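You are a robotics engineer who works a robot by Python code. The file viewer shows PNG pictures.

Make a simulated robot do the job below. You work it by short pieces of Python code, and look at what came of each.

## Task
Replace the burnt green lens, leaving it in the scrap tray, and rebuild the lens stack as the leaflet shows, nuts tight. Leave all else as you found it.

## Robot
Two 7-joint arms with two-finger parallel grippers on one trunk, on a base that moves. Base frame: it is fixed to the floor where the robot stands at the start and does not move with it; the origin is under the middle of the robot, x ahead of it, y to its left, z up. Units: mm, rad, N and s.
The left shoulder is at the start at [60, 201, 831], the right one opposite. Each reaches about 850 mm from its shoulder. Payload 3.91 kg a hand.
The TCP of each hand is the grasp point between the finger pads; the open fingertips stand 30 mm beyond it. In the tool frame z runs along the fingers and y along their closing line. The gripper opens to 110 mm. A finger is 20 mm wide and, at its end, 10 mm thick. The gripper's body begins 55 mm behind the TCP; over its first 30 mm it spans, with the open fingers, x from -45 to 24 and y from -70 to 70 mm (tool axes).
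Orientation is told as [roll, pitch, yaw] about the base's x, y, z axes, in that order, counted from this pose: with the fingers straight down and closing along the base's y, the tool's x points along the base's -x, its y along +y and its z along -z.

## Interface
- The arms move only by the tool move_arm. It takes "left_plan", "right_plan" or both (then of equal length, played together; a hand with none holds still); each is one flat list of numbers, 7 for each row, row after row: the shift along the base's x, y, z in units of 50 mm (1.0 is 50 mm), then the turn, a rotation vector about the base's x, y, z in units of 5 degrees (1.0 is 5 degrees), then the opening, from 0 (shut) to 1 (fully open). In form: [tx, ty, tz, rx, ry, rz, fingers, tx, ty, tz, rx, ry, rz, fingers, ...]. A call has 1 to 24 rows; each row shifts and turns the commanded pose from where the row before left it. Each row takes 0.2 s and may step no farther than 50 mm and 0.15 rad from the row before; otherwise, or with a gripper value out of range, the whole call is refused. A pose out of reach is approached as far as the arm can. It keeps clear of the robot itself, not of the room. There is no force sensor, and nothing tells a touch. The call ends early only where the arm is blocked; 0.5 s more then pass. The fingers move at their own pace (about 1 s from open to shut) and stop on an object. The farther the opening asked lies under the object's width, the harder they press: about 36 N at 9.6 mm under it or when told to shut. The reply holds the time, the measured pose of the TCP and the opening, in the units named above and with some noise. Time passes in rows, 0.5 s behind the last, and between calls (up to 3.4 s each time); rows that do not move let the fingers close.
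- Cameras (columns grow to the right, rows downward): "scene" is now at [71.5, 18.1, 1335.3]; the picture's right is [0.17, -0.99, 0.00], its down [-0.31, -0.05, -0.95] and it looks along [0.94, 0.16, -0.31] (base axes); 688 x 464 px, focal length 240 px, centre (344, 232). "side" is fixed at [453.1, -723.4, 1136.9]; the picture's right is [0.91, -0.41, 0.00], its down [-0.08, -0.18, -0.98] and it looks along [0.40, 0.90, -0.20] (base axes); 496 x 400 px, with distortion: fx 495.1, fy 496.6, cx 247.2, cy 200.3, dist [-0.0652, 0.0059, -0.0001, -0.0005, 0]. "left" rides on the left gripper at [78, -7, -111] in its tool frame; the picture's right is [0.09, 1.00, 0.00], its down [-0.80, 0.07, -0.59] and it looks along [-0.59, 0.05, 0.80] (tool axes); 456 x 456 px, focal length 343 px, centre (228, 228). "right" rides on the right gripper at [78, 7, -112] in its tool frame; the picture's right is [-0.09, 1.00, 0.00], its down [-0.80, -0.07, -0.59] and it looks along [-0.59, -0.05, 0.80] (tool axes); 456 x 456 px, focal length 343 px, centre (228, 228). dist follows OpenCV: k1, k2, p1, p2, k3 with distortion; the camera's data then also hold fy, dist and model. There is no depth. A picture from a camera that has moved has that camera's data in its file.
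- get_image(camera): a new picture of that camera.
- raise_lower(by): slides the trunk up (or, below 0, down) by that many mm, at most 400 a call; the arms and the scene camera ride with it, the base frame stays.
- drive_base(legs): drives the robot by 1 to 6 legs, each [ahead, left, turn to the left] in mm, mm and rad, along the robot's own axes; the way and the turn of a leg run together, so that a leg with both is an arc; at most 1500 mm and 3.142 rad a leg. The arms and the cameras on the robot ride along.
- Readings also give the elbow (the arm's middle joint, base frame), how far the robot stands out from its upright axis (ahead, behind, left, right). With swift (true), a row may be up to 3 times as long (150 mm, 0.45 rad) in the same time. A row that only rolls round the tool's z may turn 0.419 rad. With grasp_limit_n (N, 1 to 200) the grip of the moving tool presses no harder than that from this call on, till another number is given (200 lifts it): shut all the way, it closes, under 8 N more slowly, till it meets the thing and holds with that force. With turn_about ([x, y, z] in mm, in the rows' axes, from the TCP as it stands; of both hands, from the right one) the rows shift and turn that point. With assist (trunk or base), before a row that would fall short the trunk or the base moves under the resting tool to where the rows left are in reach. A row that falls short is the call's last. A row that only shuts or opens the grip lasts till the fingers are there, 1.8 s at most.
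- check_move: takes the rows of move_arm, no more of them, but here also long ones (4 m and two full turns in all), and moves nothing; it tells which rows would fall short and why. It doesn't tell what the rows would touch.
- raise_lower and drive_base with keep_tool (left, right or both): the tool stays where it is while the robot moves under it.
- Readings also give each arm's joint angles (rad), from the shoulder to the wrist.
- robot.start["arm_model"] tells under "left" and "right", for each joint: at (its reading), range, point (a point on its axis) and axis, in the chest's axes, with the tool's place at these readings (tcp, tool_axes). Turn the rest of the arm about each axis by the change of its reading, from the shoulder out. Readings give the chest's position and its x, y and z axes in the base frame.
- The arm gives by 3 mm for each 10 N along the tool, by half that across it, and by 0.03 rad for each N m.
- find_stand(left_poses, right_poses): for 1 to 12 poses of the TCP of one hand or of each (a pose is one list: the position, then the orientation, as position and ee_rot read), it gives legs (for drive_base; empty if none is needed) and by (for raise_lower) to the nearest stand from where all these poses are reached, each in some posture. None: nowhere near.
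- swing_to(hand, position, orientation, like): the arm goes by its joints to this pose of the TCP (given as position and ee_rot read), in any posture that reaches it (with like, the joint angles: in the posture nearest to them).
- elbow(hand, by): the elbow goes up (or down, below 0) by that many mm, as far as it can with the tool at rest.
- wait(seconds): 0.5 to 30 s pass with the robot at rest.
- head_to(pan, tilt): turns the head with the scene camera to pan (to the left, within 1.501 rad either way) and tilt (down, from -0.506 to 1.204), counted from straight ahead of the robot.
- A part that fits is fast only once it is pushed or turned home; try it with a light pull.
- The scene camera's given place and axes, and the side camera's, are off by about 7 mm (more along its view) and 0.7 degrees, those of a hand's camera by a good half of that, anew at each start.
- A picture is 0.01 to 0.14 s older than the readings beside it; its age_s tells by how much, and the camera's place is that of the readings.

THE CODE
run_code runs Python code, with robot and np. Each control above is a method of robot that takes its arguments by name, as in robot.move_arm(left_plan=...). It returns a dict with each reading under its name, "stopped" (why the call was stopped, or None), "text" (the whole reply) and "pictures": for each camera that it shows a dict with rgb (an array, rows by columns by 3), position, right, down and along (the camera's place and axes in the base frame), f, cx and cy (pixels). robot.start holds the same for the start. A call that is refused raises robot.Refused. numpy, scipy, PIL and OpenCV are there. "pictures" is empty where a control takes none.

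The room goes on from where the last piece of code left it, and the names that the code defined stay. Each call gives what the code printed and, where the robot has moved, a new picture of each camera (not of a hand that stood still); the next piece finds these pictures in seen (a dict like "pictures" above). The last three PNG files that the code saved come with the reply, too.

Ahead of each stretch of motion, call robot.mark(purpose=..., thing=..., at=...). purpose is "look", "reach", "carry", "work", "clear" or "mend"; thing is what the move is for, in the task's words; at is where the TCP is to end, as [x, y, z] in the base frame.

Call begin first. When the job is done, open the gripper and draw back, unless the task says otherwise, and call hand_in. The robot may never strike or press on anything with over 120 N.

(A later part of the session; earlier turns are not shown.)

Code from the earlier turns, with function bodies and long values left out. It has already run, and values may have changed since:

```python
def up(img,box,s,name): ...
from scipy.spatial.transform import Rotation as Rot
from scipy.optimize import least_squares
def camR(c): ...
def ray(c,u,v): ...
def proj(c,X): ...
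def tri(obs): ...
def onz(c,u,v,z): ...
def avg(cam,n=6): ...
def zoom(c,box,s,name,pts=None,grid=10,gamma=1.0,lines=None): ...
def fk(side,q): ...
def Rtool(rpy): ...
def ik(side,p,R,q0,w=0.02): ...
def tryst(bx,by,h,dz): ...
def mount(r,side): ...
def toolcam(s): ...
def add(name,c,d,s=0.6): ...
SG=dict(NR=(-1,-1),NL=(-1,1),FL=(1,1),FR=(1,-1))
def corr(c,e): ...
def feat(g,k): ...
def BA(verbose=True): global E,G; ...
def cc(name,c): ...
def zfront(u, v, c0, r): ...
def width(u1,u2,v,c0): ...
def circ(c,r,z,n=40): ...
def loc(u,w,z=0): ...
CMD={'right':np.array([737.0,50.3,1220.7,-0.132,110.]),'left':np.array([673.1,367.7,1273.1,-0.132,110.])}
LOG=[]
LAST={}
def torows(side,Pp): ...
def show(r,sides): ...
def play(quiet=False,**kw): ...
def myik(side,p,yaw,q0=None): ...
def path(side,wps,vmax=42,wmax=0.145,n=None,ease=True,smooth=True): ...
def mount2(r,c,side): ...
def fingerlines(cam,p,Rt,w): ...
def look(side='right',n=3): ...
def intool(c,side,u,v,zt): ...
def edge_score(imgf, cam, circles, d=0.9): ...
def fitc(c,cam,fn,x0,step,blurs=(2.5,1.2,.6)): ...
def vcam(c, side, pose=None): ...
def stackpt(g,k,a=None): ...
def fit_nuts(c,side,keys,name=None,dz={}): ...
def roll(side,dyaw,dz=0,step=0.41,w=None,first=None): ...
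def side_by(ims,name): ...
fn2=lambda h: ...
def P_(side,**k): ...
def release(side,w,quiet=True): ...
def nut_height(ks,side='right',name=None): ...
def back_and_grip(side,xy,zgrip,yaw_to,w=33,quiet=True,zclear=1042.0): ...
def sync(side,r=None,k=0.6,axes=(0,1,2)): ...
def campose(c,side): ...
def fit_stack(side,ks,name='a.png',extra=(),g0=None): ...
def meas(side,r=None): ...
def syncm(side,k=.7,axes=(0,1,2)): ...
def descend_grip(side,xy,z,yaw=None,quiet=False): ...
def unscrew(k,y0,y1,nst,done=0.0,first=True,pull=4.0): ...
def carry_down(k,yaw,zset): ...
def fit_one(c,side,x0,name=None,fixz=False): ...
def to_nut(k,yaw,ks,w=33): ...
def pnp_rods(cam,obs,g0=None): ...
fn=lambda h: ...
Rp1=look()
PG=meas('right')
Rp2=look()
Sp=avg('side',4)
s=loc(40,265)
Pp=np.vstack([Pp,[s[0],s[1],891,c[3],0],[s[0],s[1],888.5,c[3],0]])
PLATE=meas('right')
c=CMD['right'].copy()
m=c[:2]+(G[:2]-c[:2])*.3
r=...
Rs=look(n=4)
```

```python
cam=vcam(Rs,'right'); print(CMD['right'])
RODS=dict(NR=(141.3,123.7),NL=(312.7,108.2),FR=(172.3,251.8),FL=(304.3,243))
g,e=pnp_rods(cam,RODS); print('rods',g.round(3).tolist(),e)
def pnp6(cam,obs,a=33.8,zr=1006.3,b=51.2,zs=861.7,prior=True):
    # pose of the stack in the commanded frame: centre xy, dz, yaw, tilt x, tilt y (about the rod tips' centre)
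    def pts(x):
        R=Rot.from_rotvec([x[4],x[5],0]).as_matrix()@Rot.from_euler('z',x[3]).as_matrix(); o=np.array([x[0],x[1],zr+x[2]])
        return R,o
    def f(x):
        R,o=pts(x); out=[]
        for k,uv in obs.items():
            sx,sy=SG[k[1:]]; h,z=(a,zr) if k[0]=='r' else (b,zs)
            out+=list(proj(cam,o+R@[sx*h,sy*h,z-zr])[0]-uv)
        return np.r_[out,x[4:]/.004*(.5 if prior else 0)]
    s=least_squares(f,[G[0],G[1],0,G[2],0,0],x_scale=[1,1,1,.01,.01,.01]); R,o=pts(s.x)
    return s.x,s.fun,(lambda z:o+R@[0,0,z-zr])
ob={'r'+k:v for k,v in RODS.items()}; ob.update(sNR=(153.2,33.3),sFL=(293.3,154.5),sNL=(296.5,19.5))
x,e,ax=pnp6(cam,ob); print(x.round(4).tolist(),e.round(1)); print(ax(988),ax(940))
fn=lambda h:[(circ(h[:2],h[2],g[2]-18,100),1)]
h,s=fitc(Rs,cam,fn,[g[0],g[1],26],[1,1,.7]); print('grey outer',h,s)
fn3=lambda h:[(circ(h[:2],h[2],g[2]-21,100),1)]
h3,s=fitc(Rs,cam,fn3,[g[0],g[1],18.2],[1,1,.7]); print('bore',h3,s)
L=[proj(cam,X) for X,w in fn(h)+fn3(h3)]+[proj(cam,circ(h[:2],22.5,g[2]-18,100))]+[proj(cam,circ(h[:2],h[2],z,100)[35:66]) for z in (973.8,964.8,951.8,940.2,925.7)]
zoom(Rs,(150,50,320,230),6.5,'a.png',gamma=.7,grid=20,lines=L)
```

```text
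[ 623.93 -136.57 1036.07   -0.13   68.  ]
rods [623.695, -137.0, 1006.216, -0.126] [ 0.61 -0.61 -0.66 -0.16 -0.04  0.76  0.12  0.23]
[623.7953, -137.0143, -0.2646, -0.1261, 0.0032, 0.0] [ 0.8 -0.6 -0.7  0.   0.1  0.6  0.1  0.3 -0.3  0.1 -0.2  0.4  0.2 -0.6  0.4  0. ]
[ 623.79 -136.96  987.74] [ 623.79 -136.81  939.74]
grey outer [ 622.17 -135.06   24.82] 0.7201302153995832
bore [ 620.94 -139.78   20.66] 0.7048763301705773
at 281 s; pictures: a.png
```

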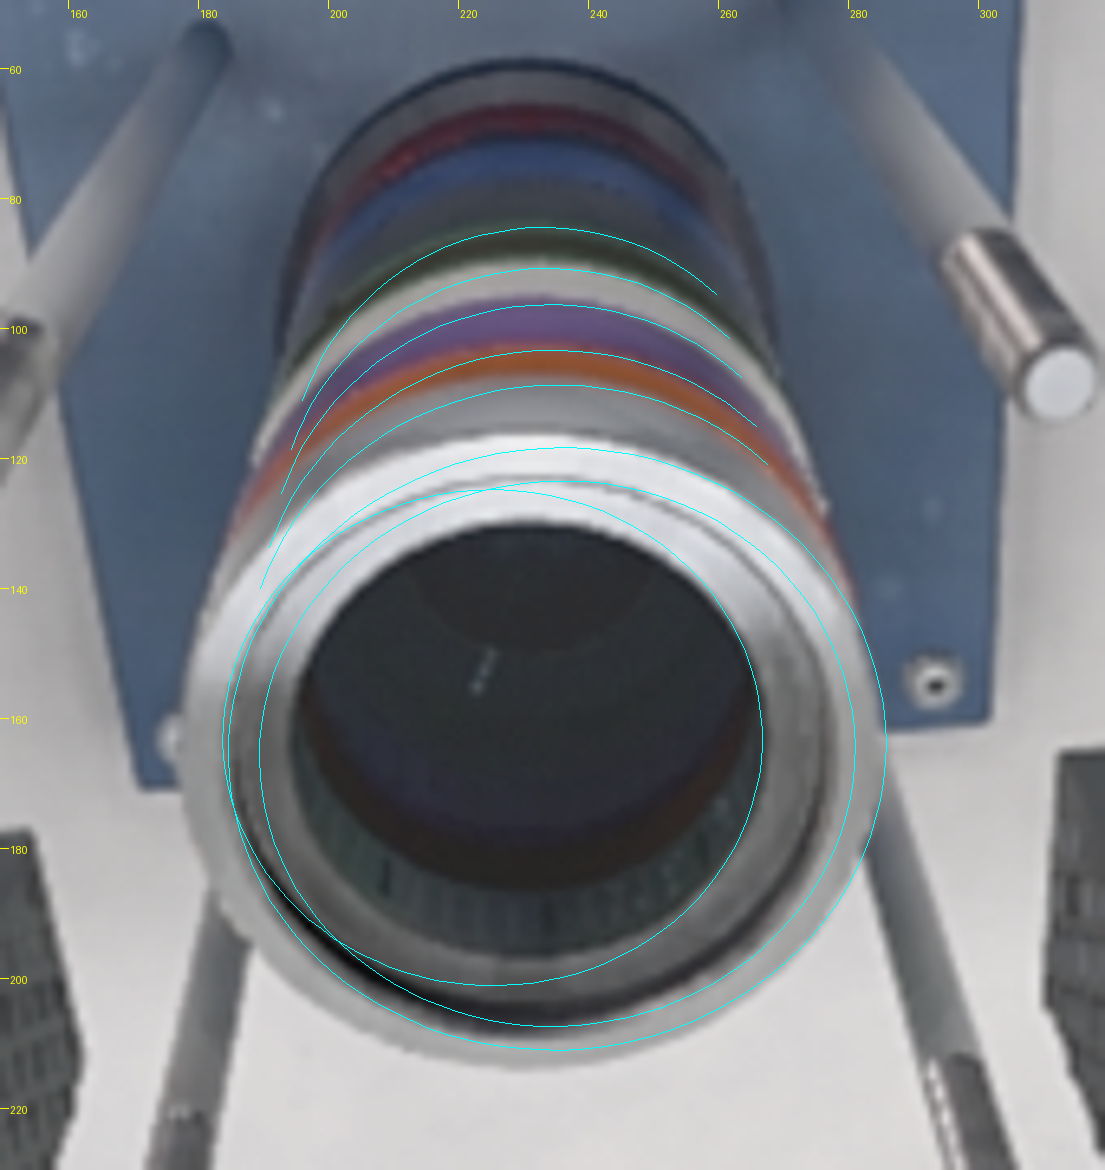

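```python
def circ_pts(cam,uvs,z,r=None):
    X=np.array([onz(cam,u,v,z)[:2] for u,v in uvs])
    if r is None:
        s=least_squares(lambda h:np.linalg.norm(X-h[:2],axis=1)-h[2],np.r_[X.mean(0),20]); return s.x,s.fun
    s=least_squares(lambda h:np.linalg.norm(X-h[:2],axis=1)-r,X.mean(0)); return s.x,s.fun
print(circ_pts(cam,[(177.3,165),(286,165),(231,116),(230,213.7)],988.2))
print(circ_pts(cam,[(184.5,166),(278.3,165),(231,123.2),(230,208.7)],988.2))
print(circ_pts(cam,[(194,164),(267.7,163),(231,129.8),(230.5,196.8)],985))
fn=lambda h:[(circ(h[:2],h[2],g[2]-18,100),1)]
h,s=fitc(Rs,cam,fn,[622.4,-136.6,26.3],[.5,.5,.3],blurs=(.7,)); print('grey outer',h,s)
L=[proj(cam,X) for X,w in fn(h)]+[proj(cam,circ(h[:2],23,g[2]-18,100))]+[proj(cam,circ(h[:2],h[2],z,100)[30:70]) for z in (973.8,964.8,951.8,940.2,925.7)]
zoom(Rs,(150,50,320,230),6.5,'a.png',gamma=.7,grid=20,lines=L)
```

```text
(array([ 622.09, -136.83,   26.45]), array([ 0.24,  0.23, -0.25, -0.21]))
(array([ 622.12, -136.96,   23.02]), array([ 0.03,  0.03, -0.04, -0.03]))
(array([ 621.47, -137.06,   18.27]), array([ 0.11,  0.11, -0.11, -0.1 ]))
grey outer [ 622.15 -137.23   26.4 ] 0.8531365540047592
at 281 s; pictures: a.png
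```

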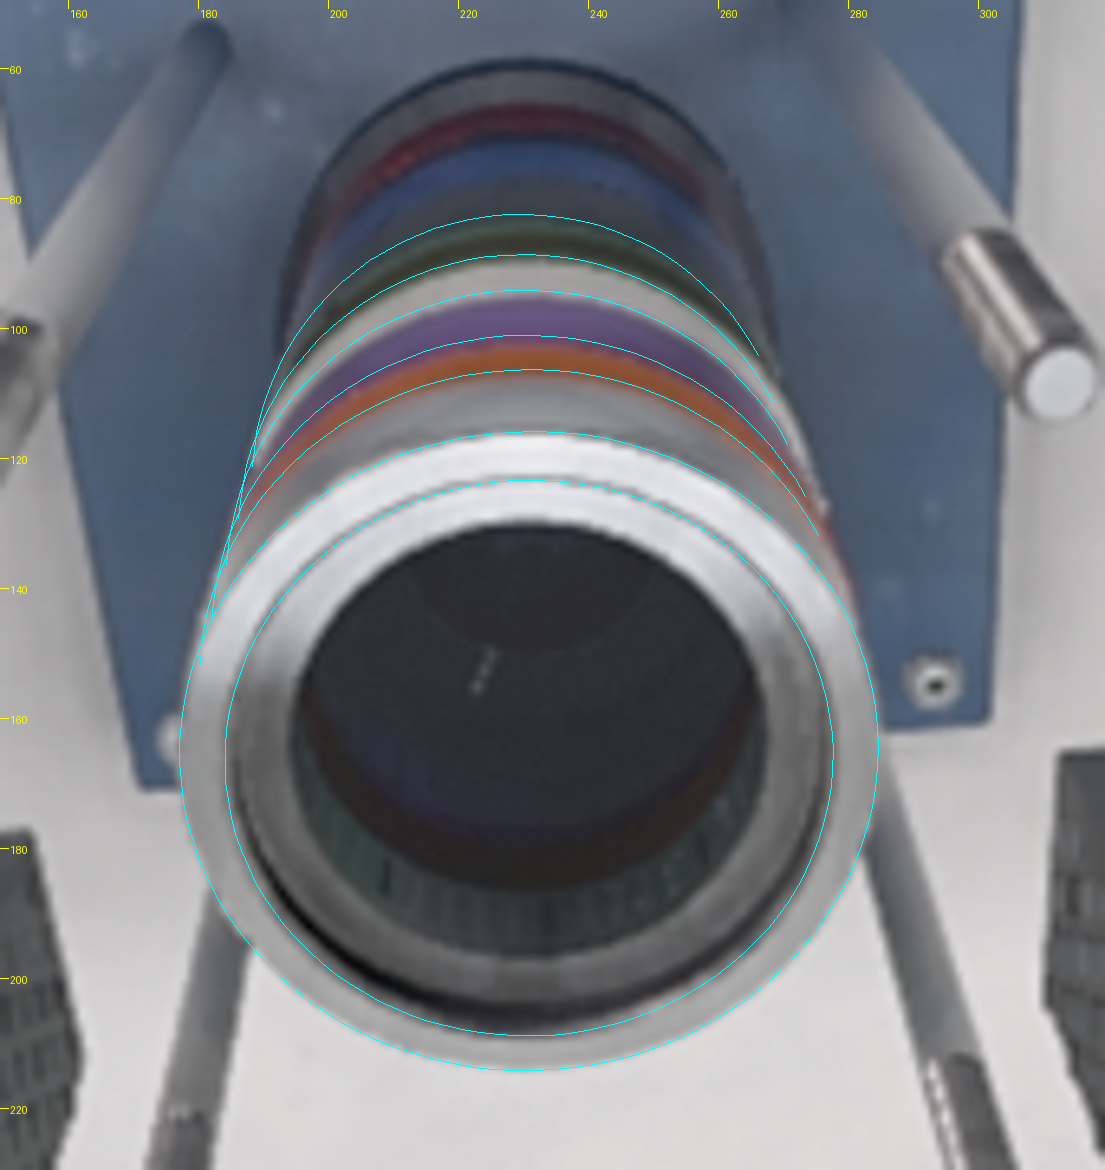

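```python
xy=[622.6,-137.0]
r=play(right=[P_('right',xy=xy,z=z) for z in (1026,1006,988,977,973)])
print(meas('right'))
Rs2=look(n=3); Ss2=avg('side',4)
zoom(Rs2,(80,60,400,300),4,'a.png',gamma=.7,grid=20)
SC=cc('side',Ss2); p=meas('right')
L=fingerlines(SC,p,Rtool([0,0,-.128]),68.5)+[proj(SC,circ([622.3,-137],26.5,z)) for z in (940.2,)]
zoom(Ss2,(135,180,240,300),9,'b.png',gamma=.6,lines=L)
```

```text
t=282.7 right pos [ 622.6 -136.4  973.5] err [0.  0.6 0.5] tilt -0.003 0.001 yaw -0.128 dyaw -0.004 w 68.6 q [-0.948, 0.206, -0.923, 2.089, -0.229, 0.953, 0.169] 
[ 622.05 -136.55  973.4 ]
at 283 s; pictures: scene, right, side, a.png, b.png
```

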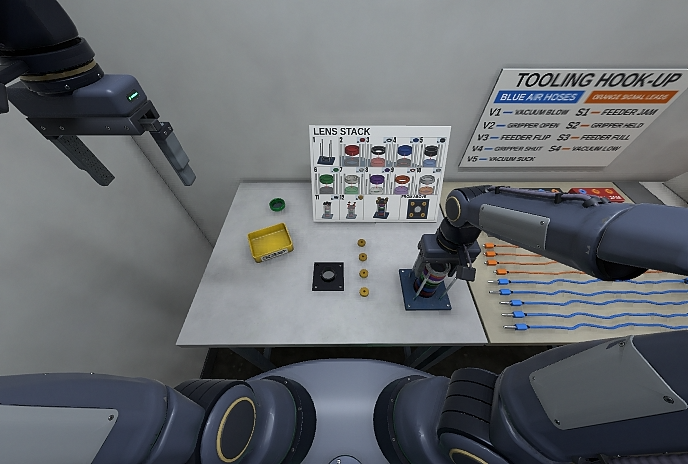

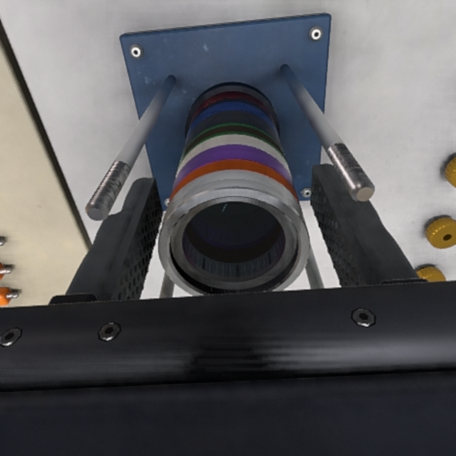

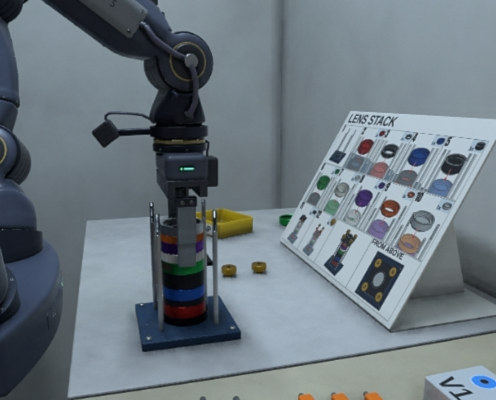

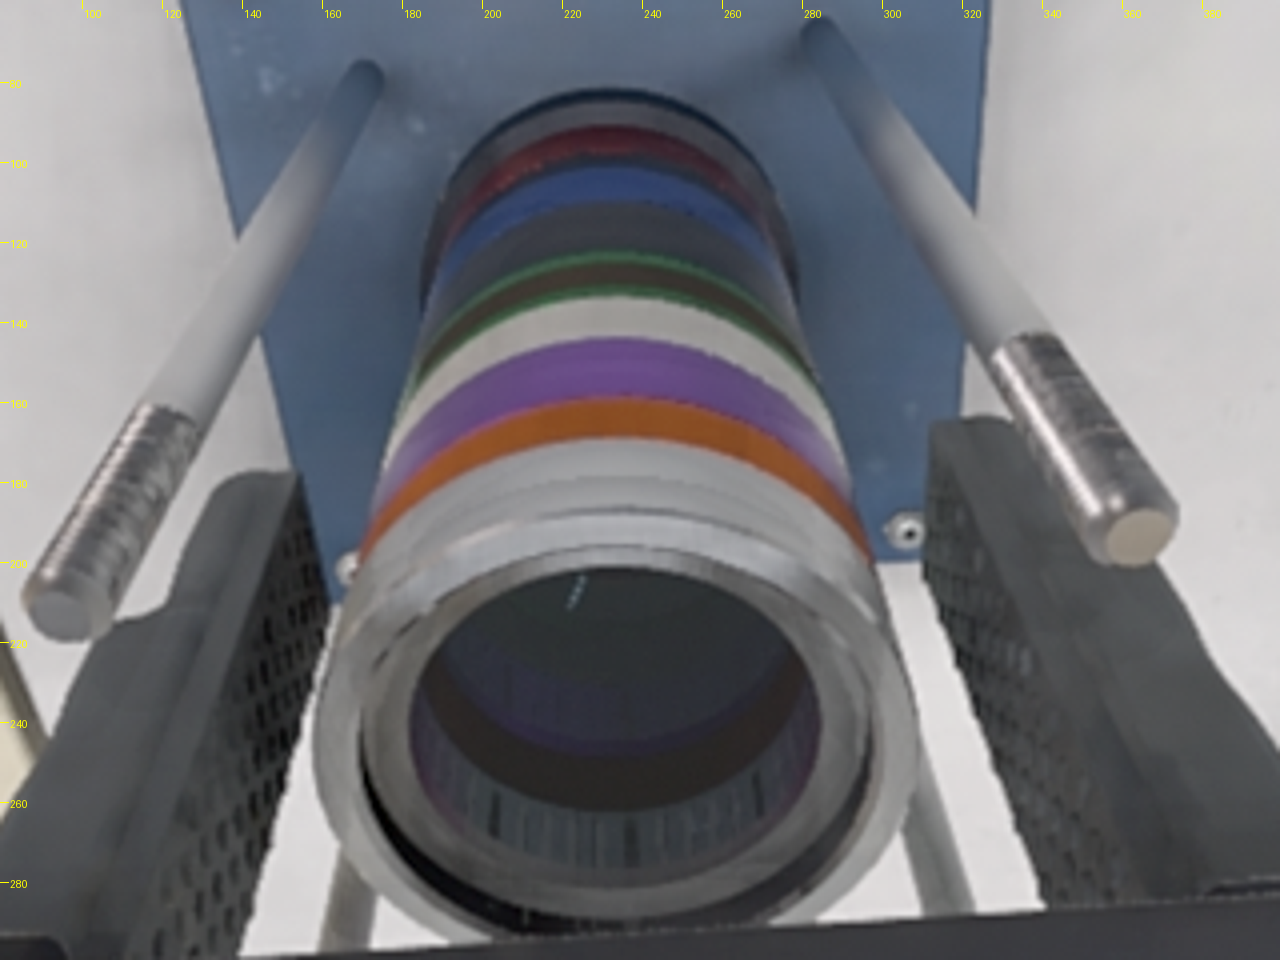

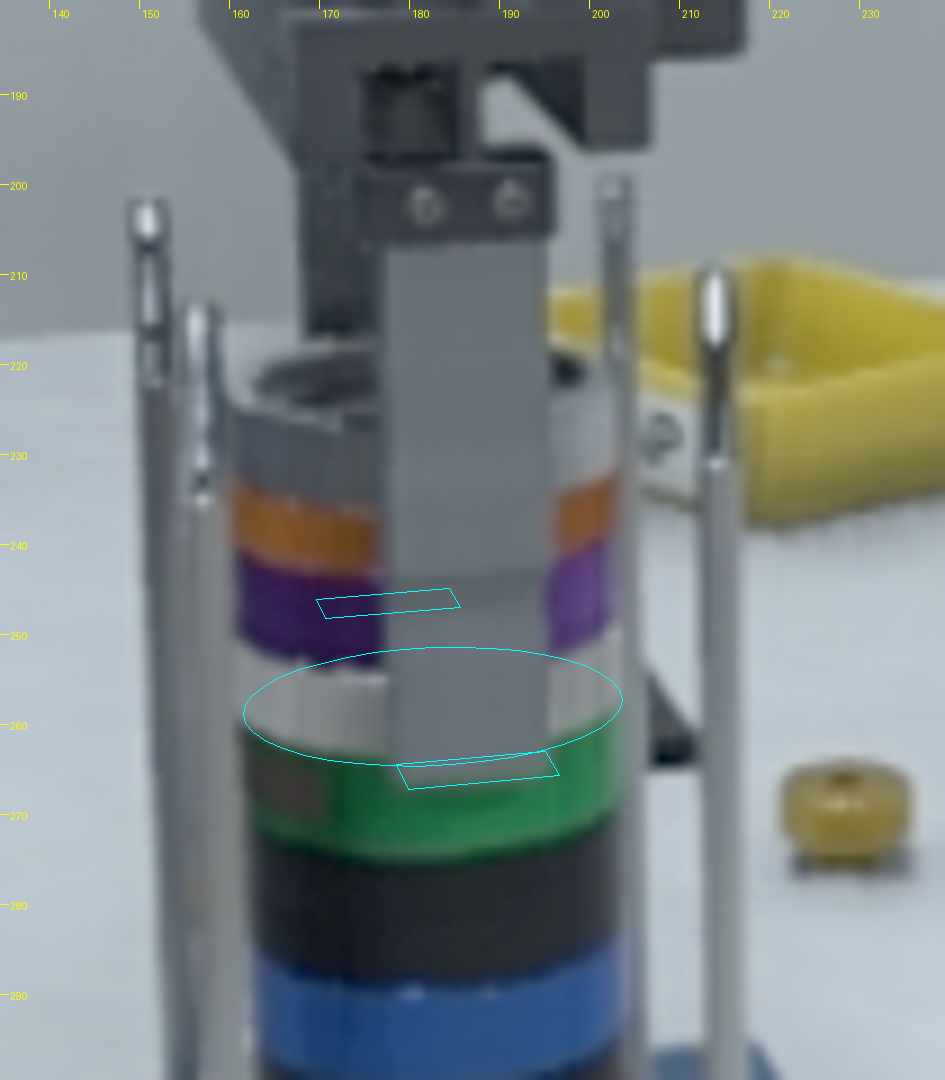

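```python
r=play(right=[P_('right',w=0)]*3)
Rg1=look(n=3); GRP=meas('right'); print('grip',GRP)
assert 49<r['right_width']<55
robot.mark(purpose='carry',thing='white, purple, orange and grey rings',at=[622.6,-137,1060])
r=play(right=[P_('right',dz=d) for d in (3,8,14)])
Rg2=look(n=3); Sg2=avg('side',4)
side_by([zoom(c,(130,70,340,300),3.4,None,gamma=.7,grid=20) for c in (Rg1,Rg2)],'a.png')
zoom(Sg2,(135,180,240,300),9,'b.png',gamma=.6)
```

```text
t=283.9 right pos [ 622.8 -136.3  973.1] err [0.2 0.7 0.1] tilt -0.003 0.001 yaw -0.128 dyaw -0.004 w 53.7 q [-0.946, 0.208, -0.923, 2.091, -0.23, 0.949, 0.169] 
grip [ 622.2  -136.45  973.  ]
t=285.0 right pos [ 622.2 -137.1  986.8] err [-0.4 -0.1 -0.2] tilt -0.003 0.001 yaw -0.128 dyaw -0.004 w 53.7 q [-0.972, 0.171, -0.923, 2.066, -0.255, 1.005, 0.197]
at 285 s; pictures: scene, right, side, a.png, b.png
```

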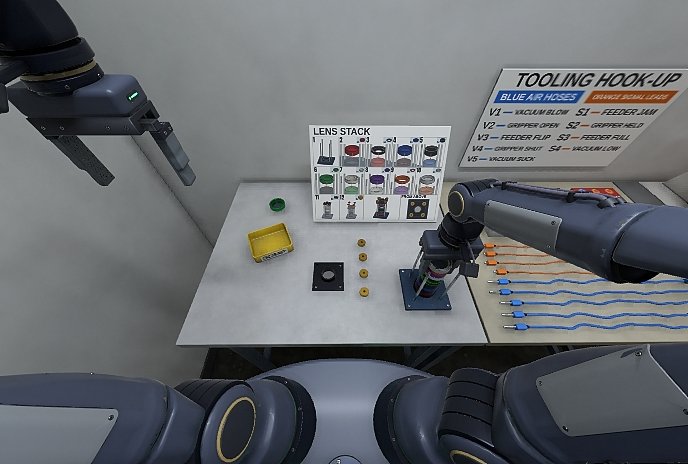

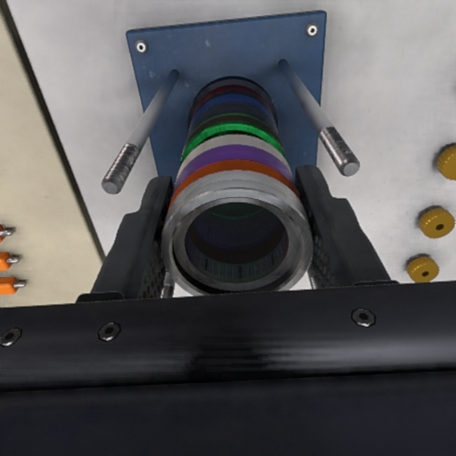

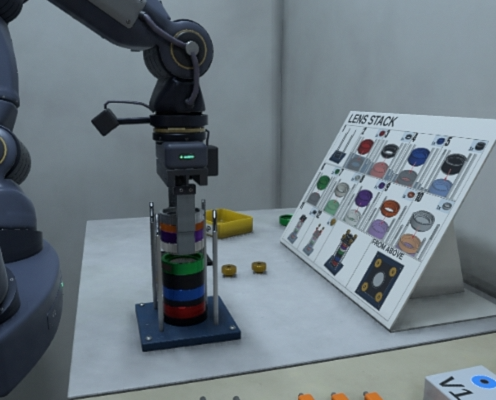

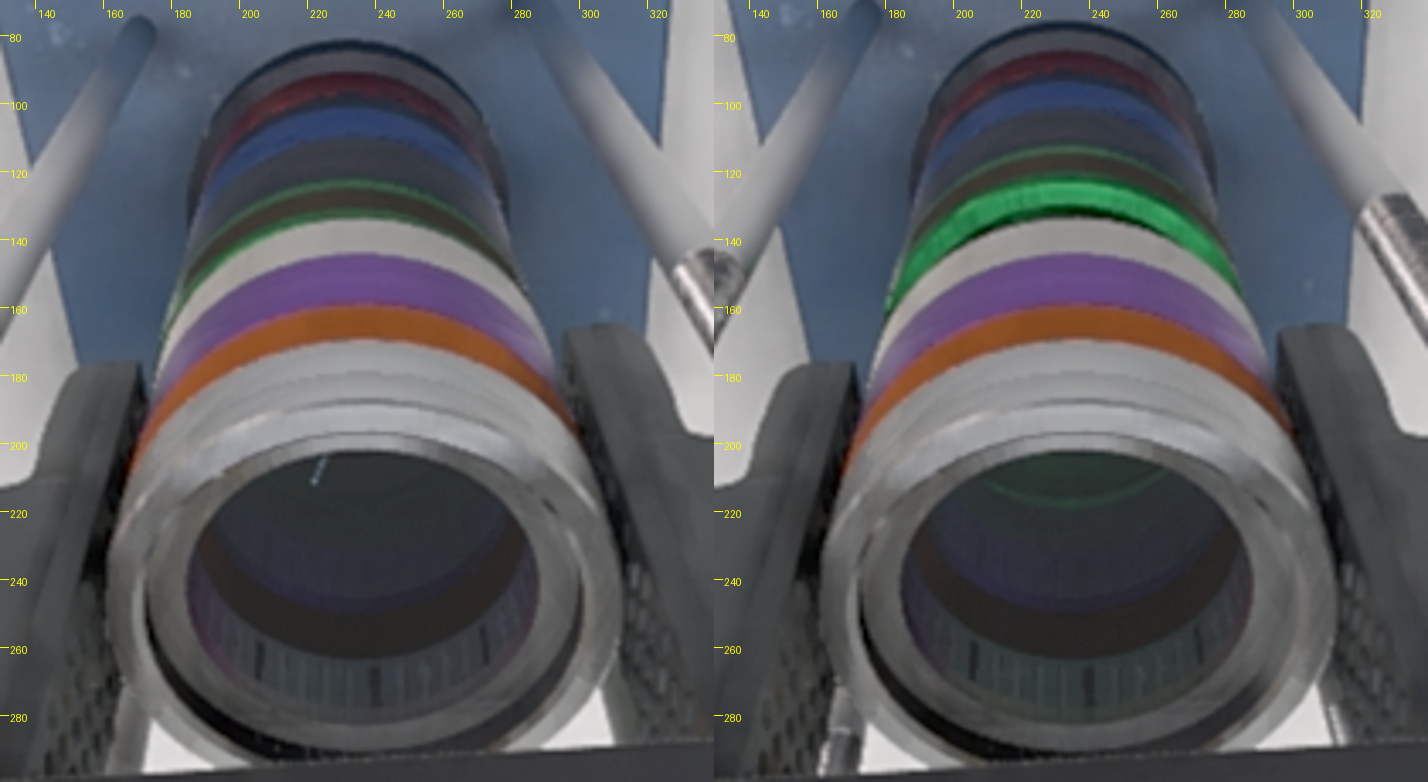

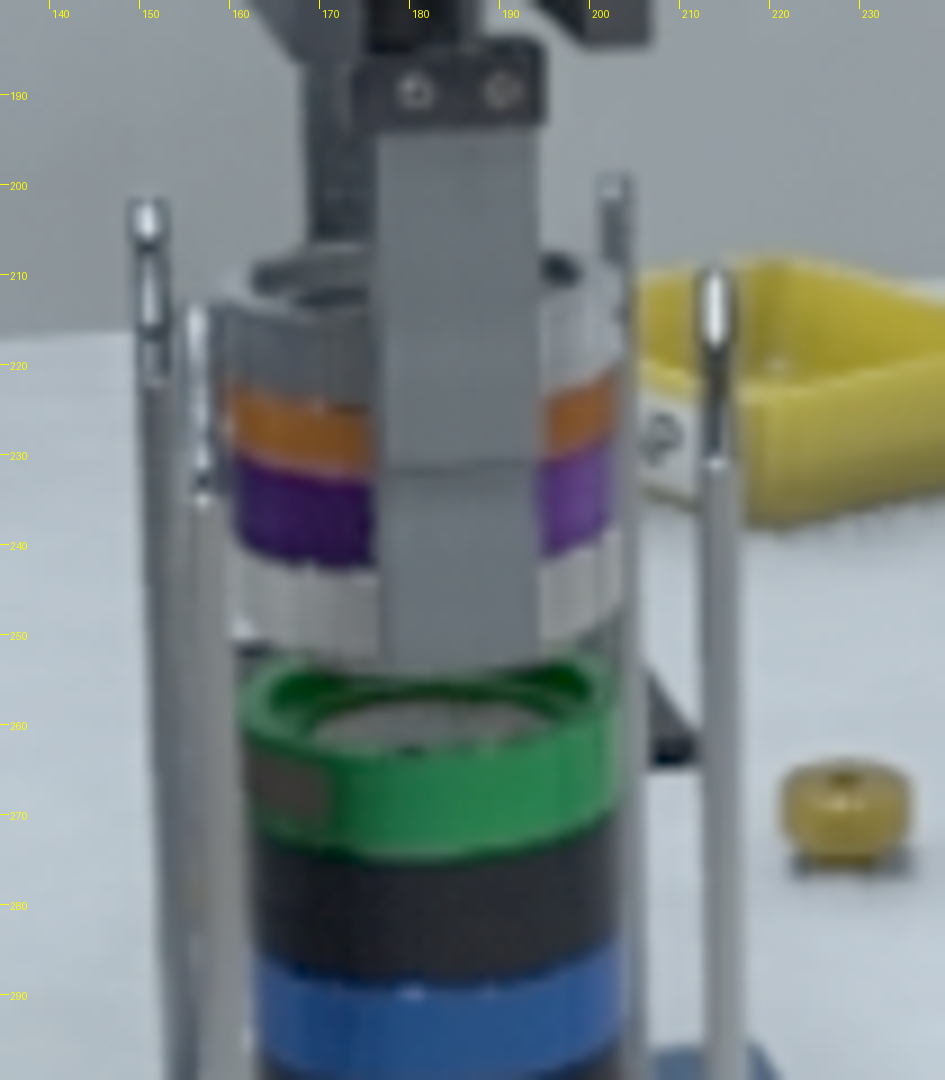

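```python
c=CMD['right'].copy()
PR=path('right',[[c[0],c[1],1052,c[3],0],[c[0]+12,c[1]-25,1072,c[3],0],[730,-340,1078,c[3],0]],vmax=36)
lp=np.array(LAST['r']['left_position']); CMD['left'][:3]=lp
PL=path('left',[[645,60,1150,-.128,68],[624,-130,1066,-.128,68],[623,-137,1040,-.128,68]],vmax=38)
PL=np.vstack([[CMD['left']]*2,PL])
print(len(PR),len(PL))
N=len(PL); PRf=np.vstack([PR]+[PR[-1:]]*(N-len(PR)))
print(np.linalg.norm(PRf[:,:2]-PL[:,:2],axis=1).round())
print(robot.check_move(right_plan=torows('right',PRf),left_plan=torows('left',PL))['text'])
robot.mark(purpose='reach',thing='burnt green lens',at=[623,-137,960])
r=play(right=PR,left=PL); syncm('left'); syncm('right')
Ls=look('left',4); zoom(Ls,(80,0,400,280),4,'a.png',gamma=.8,grid=20)
```

```text
10 19
[508. 508. 503. 498. 494. 491. 489. 488. 481. 461. 429. 397. 364. 332. 300. 270. 244. 232. 229.]
every row is in reach
t=290.0 left pos [ 619.1 -135.8 1037.9] err [-3.9  1.2 -2.1] tilt 0.000 0.004 yaw -0.128 dyaw -0.002 w 67.5 q [-0.81, 0.97, 0.417, 1.115, -0.492, 1.459, 1.257] 
t=290.0 right pos [ 730.4 -341.4 1079.8] err [ 0.4 -1.4  1.8] tilt -0.002 0.001 yaw -0.128 dyaw -0.004 w 53.7 q [-0.323, 0.497, -0.929, 1.213, 0.087, 1.435, -0.51]
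at 290 s; pictures: scene, right, left, side, a.png
```

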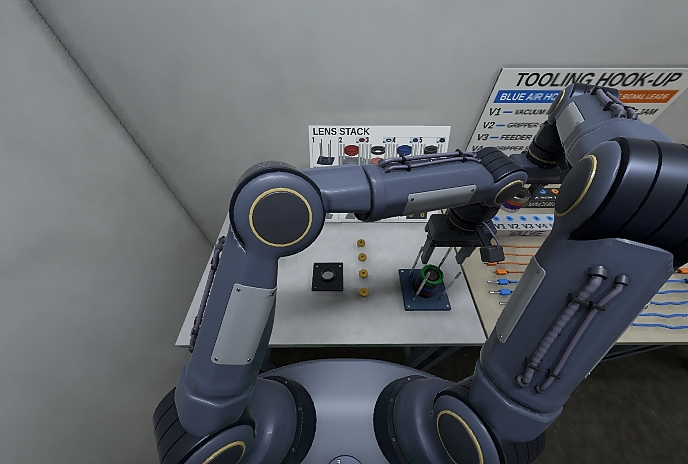

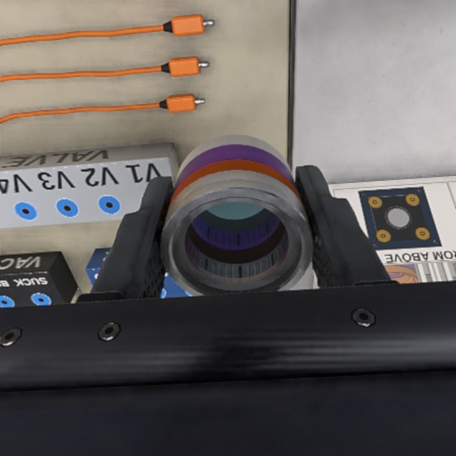

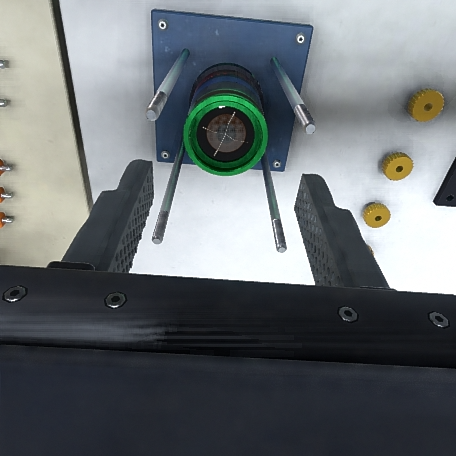

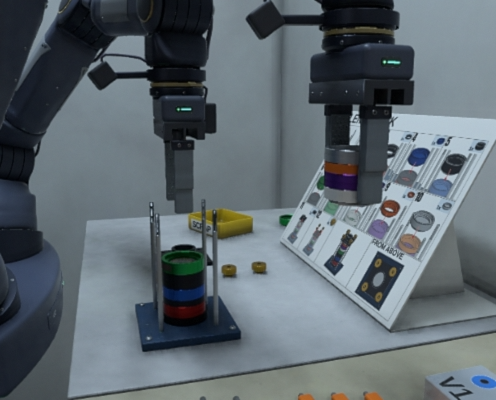

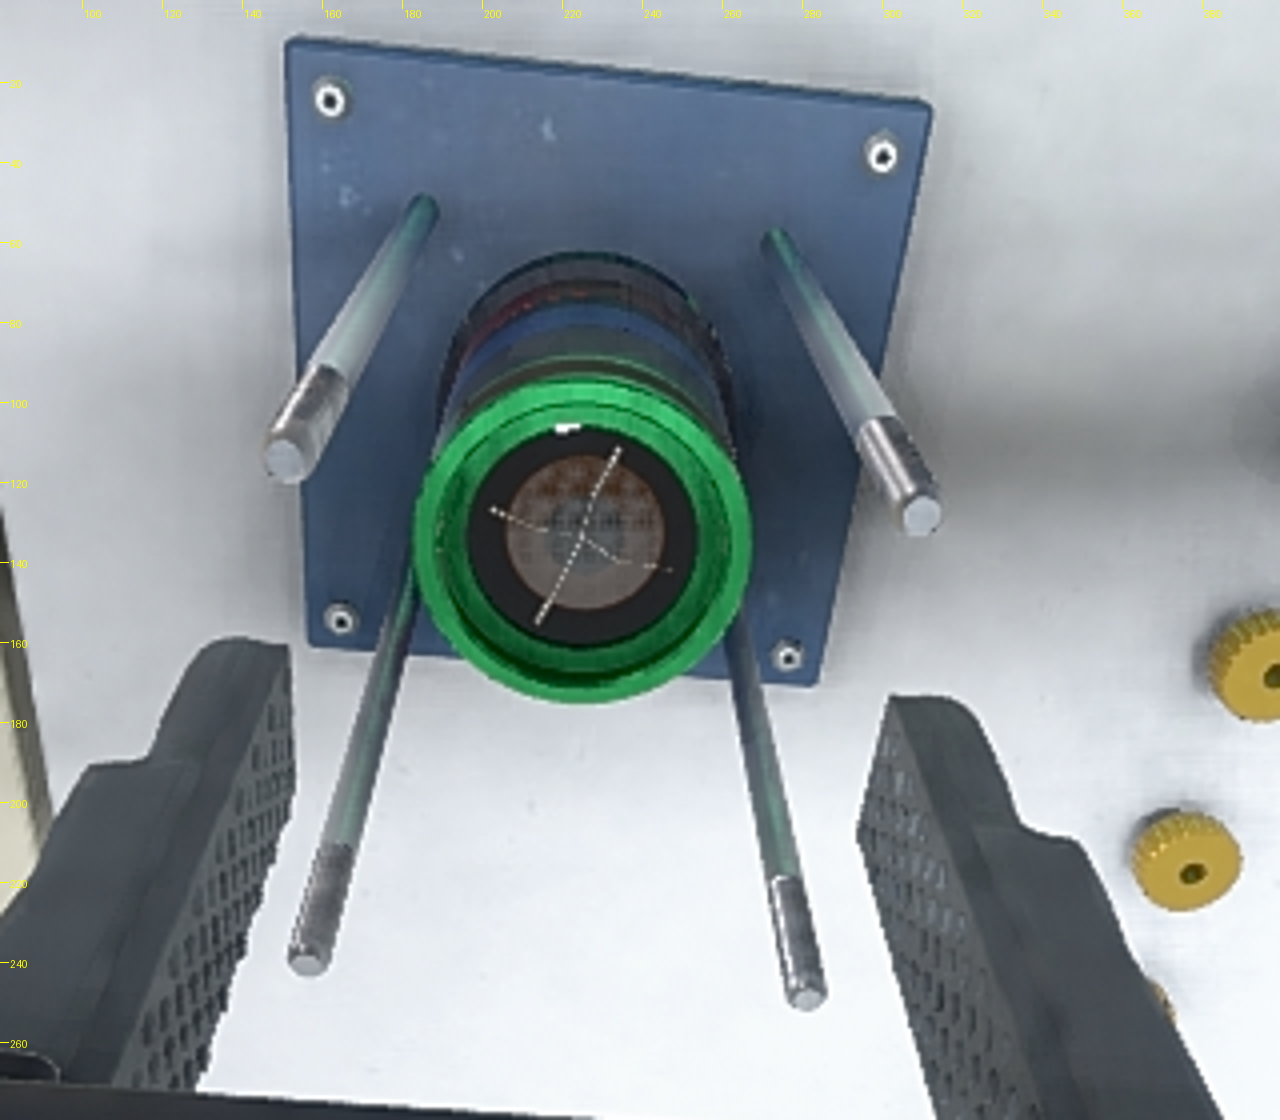

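```python
cam=vcam(Ls,'left'); print(CMD['left'],campose(Ls,'left'))
obL=dict(rNR=(151.3,114.7),rNL=(309.7,128),rFR=(156.3,240.5),rFL=(281,249),sNR=(161.7,24.5),sNL=(300,38.3),sFR=(164.5,154.3),sFL=(276.3,163.5))
x,e,ax=pnp6(cam,obL); print(x.round(4).tolist(),e.round(1)); print(ax(1006.3),ax(940.5))
zt=ax(940.5)[2]
print(circ_pts(cam,[(182.5,133),(267.3,135),(224.5,93.7),(224.5,175)],zt))
fn=lambda h:[(circ(h[:2],h[2],zt,100),1)]
h,s=fitc(Ls,cam,fn,circ_pts(cam,[(182.5,133),(267.3,135),(224.5,93.7),(224.5,175)],zt)[0],[.5,.5,.3],blurs=(.7,)); print('green outer',h,s)
zoom(Ls,(160,50,290,190),8,'a.png',gamma=.8,lines=[proj(cam,X) for X,w in fn(h)])
Sb=avg('side',4); SC=cc('side',Sb)
zoom(Sb,(135,160,240,300),8,'b.png',gamma=.6,lines=fingerlines(SC,meas('left'),Rtool([0,0,-.128]),67.5))
zoom(Sb,(310,135,395,215),12,'c.png',gamma=.7)
```

```text
[ 620.45 -136.75 1038.78   -0.13   68.  ] (array([ 619.6, -137.5, 1039.1]), [-0.001, 0.009, -0.131])
[625.264, -137.4393, -0.9433, -0.1279, -0.0005, -0.0067] [-0.  -0.  -0.3  0.5  0.3 -0.2  0.1 -0.2 -0.1 -0.5  0.1 -0.3 -0.1  0.3  0.1  0.2 -0.1 -0.8]
[ 625.26 -137.44 1005.36] [ 625.7  -137.47  939.56]
(array([ 624.89, -137.66,   26.89]), array([ 0.05,  0.05, -0.05, -0.04]))
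green outer [ 625.65 -137.5    26.86] 0.8777259593061992
at 290 s; pictures: a.png, b.png, c.png
```

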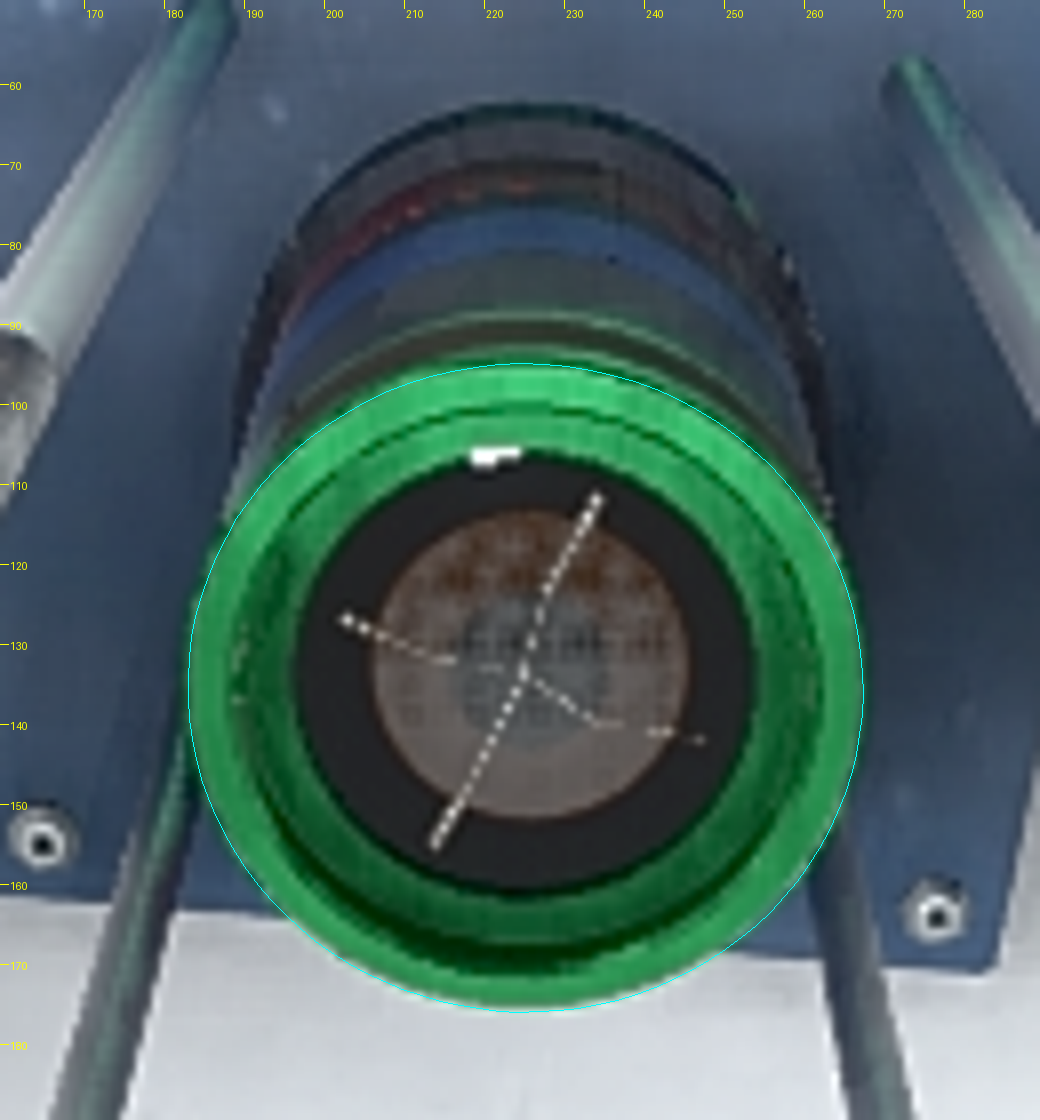

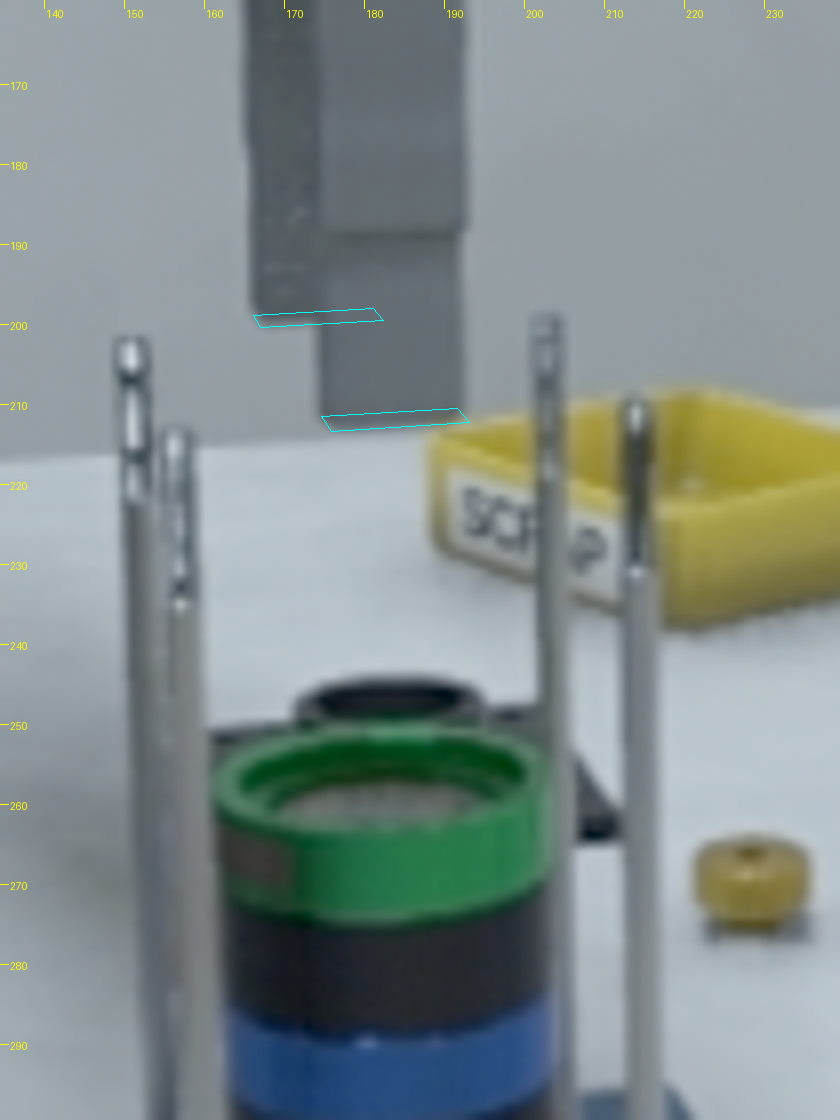

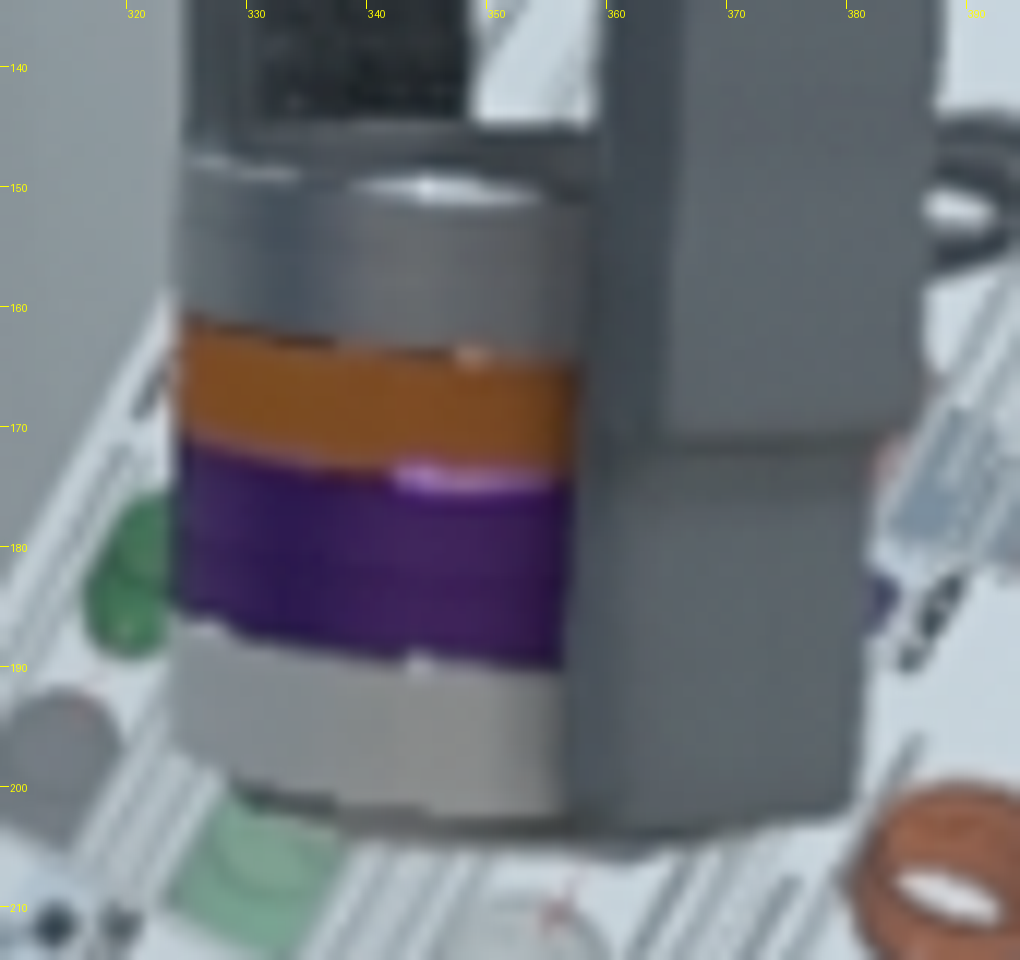

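```python
TILT={}
def torows(side,Pp,consume=False):
    prev=CMD[side].copy(); rows=[]; t=TILT.get(side,(0,0))
    for i,p in enumerate(Pp):
        d=p-prev; rows+=[d[0]/50,d[1]/50,d[2]/50,(t[0] if i==0 else 0)/np.radians(5),(t[1] if i==0 else 0)/np.radians(5),d[3]/np.radians(5),float(np.clip(p[4]/110,0,1))]; prev=p
    if consume: TILT.pop(side,None)
    return [float(x) for x in rows]
def play(quiet=False,**kw):
    Ps={s:np.array(kw.pop(s),float) for s in ('left','right') if s in kw}
    N=max(len(p) for p in Ps.values())
    for s in Ps: Ps[s]=np.vstack([Ps[s]]+[Ps[s][-1:]]*(N-len(Ps[s])))
    for i in range(0,N,24):
        r=robot.move_arm(**{s+'_plan':torows(s,p[i:i+24],True) for s,p in Ps.items()},**kw)
        for s,p in Ps.items(): CMD[s]=p[i:i+24][-1].copy()
        LOG.append(({s:CMD[s].copy() for s in CMD},r)); LAST['r']=r
        if not quiet or r['stopped']: show(r,Ps)
        if r['stopped']: print(r['text']); raise RuntimeError('stopped')
    return r
TILT['left']=(0,-0.005)
xy=[624.6,-137.5]
r=play(left=[P_('left',xy=xy,z=z) for z in (1027,1004,981,965,959.5)])
print(meas('left'))
Ls2=look('left',3); Sb2=avg('side',4); SC=cc('side',Sb2)
cam=vcam(Ls2,'left')
zoom(Ls2,(80,20,400,290),4,'a.png',gamma=.8,grid=20,lines=[proj(cam,circ(xy,26.8,z,100)) for z in (939.6,)])
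zoom(Sb2,(135,180,240,300),9,'b.png',gamma=.6,lines=fingerlines(SC,meas('left'),Rtool([0,0,-.128]),67.5))
```

```text
t=291.3 left pos [ 624.6 -136.9  959.8] err [0.  0.6 0.3] tilt 0.002 -0.001 yaw -0.128 dyaw -0.003 w 67.5 q [-0.784, 1.042, 0.37, 1.243, -0.527, 1.26, 1.283] 
[ 625.15 -136.9   959.75]
at 291 s; pictures: scene, left, side, a.png, b.png
```

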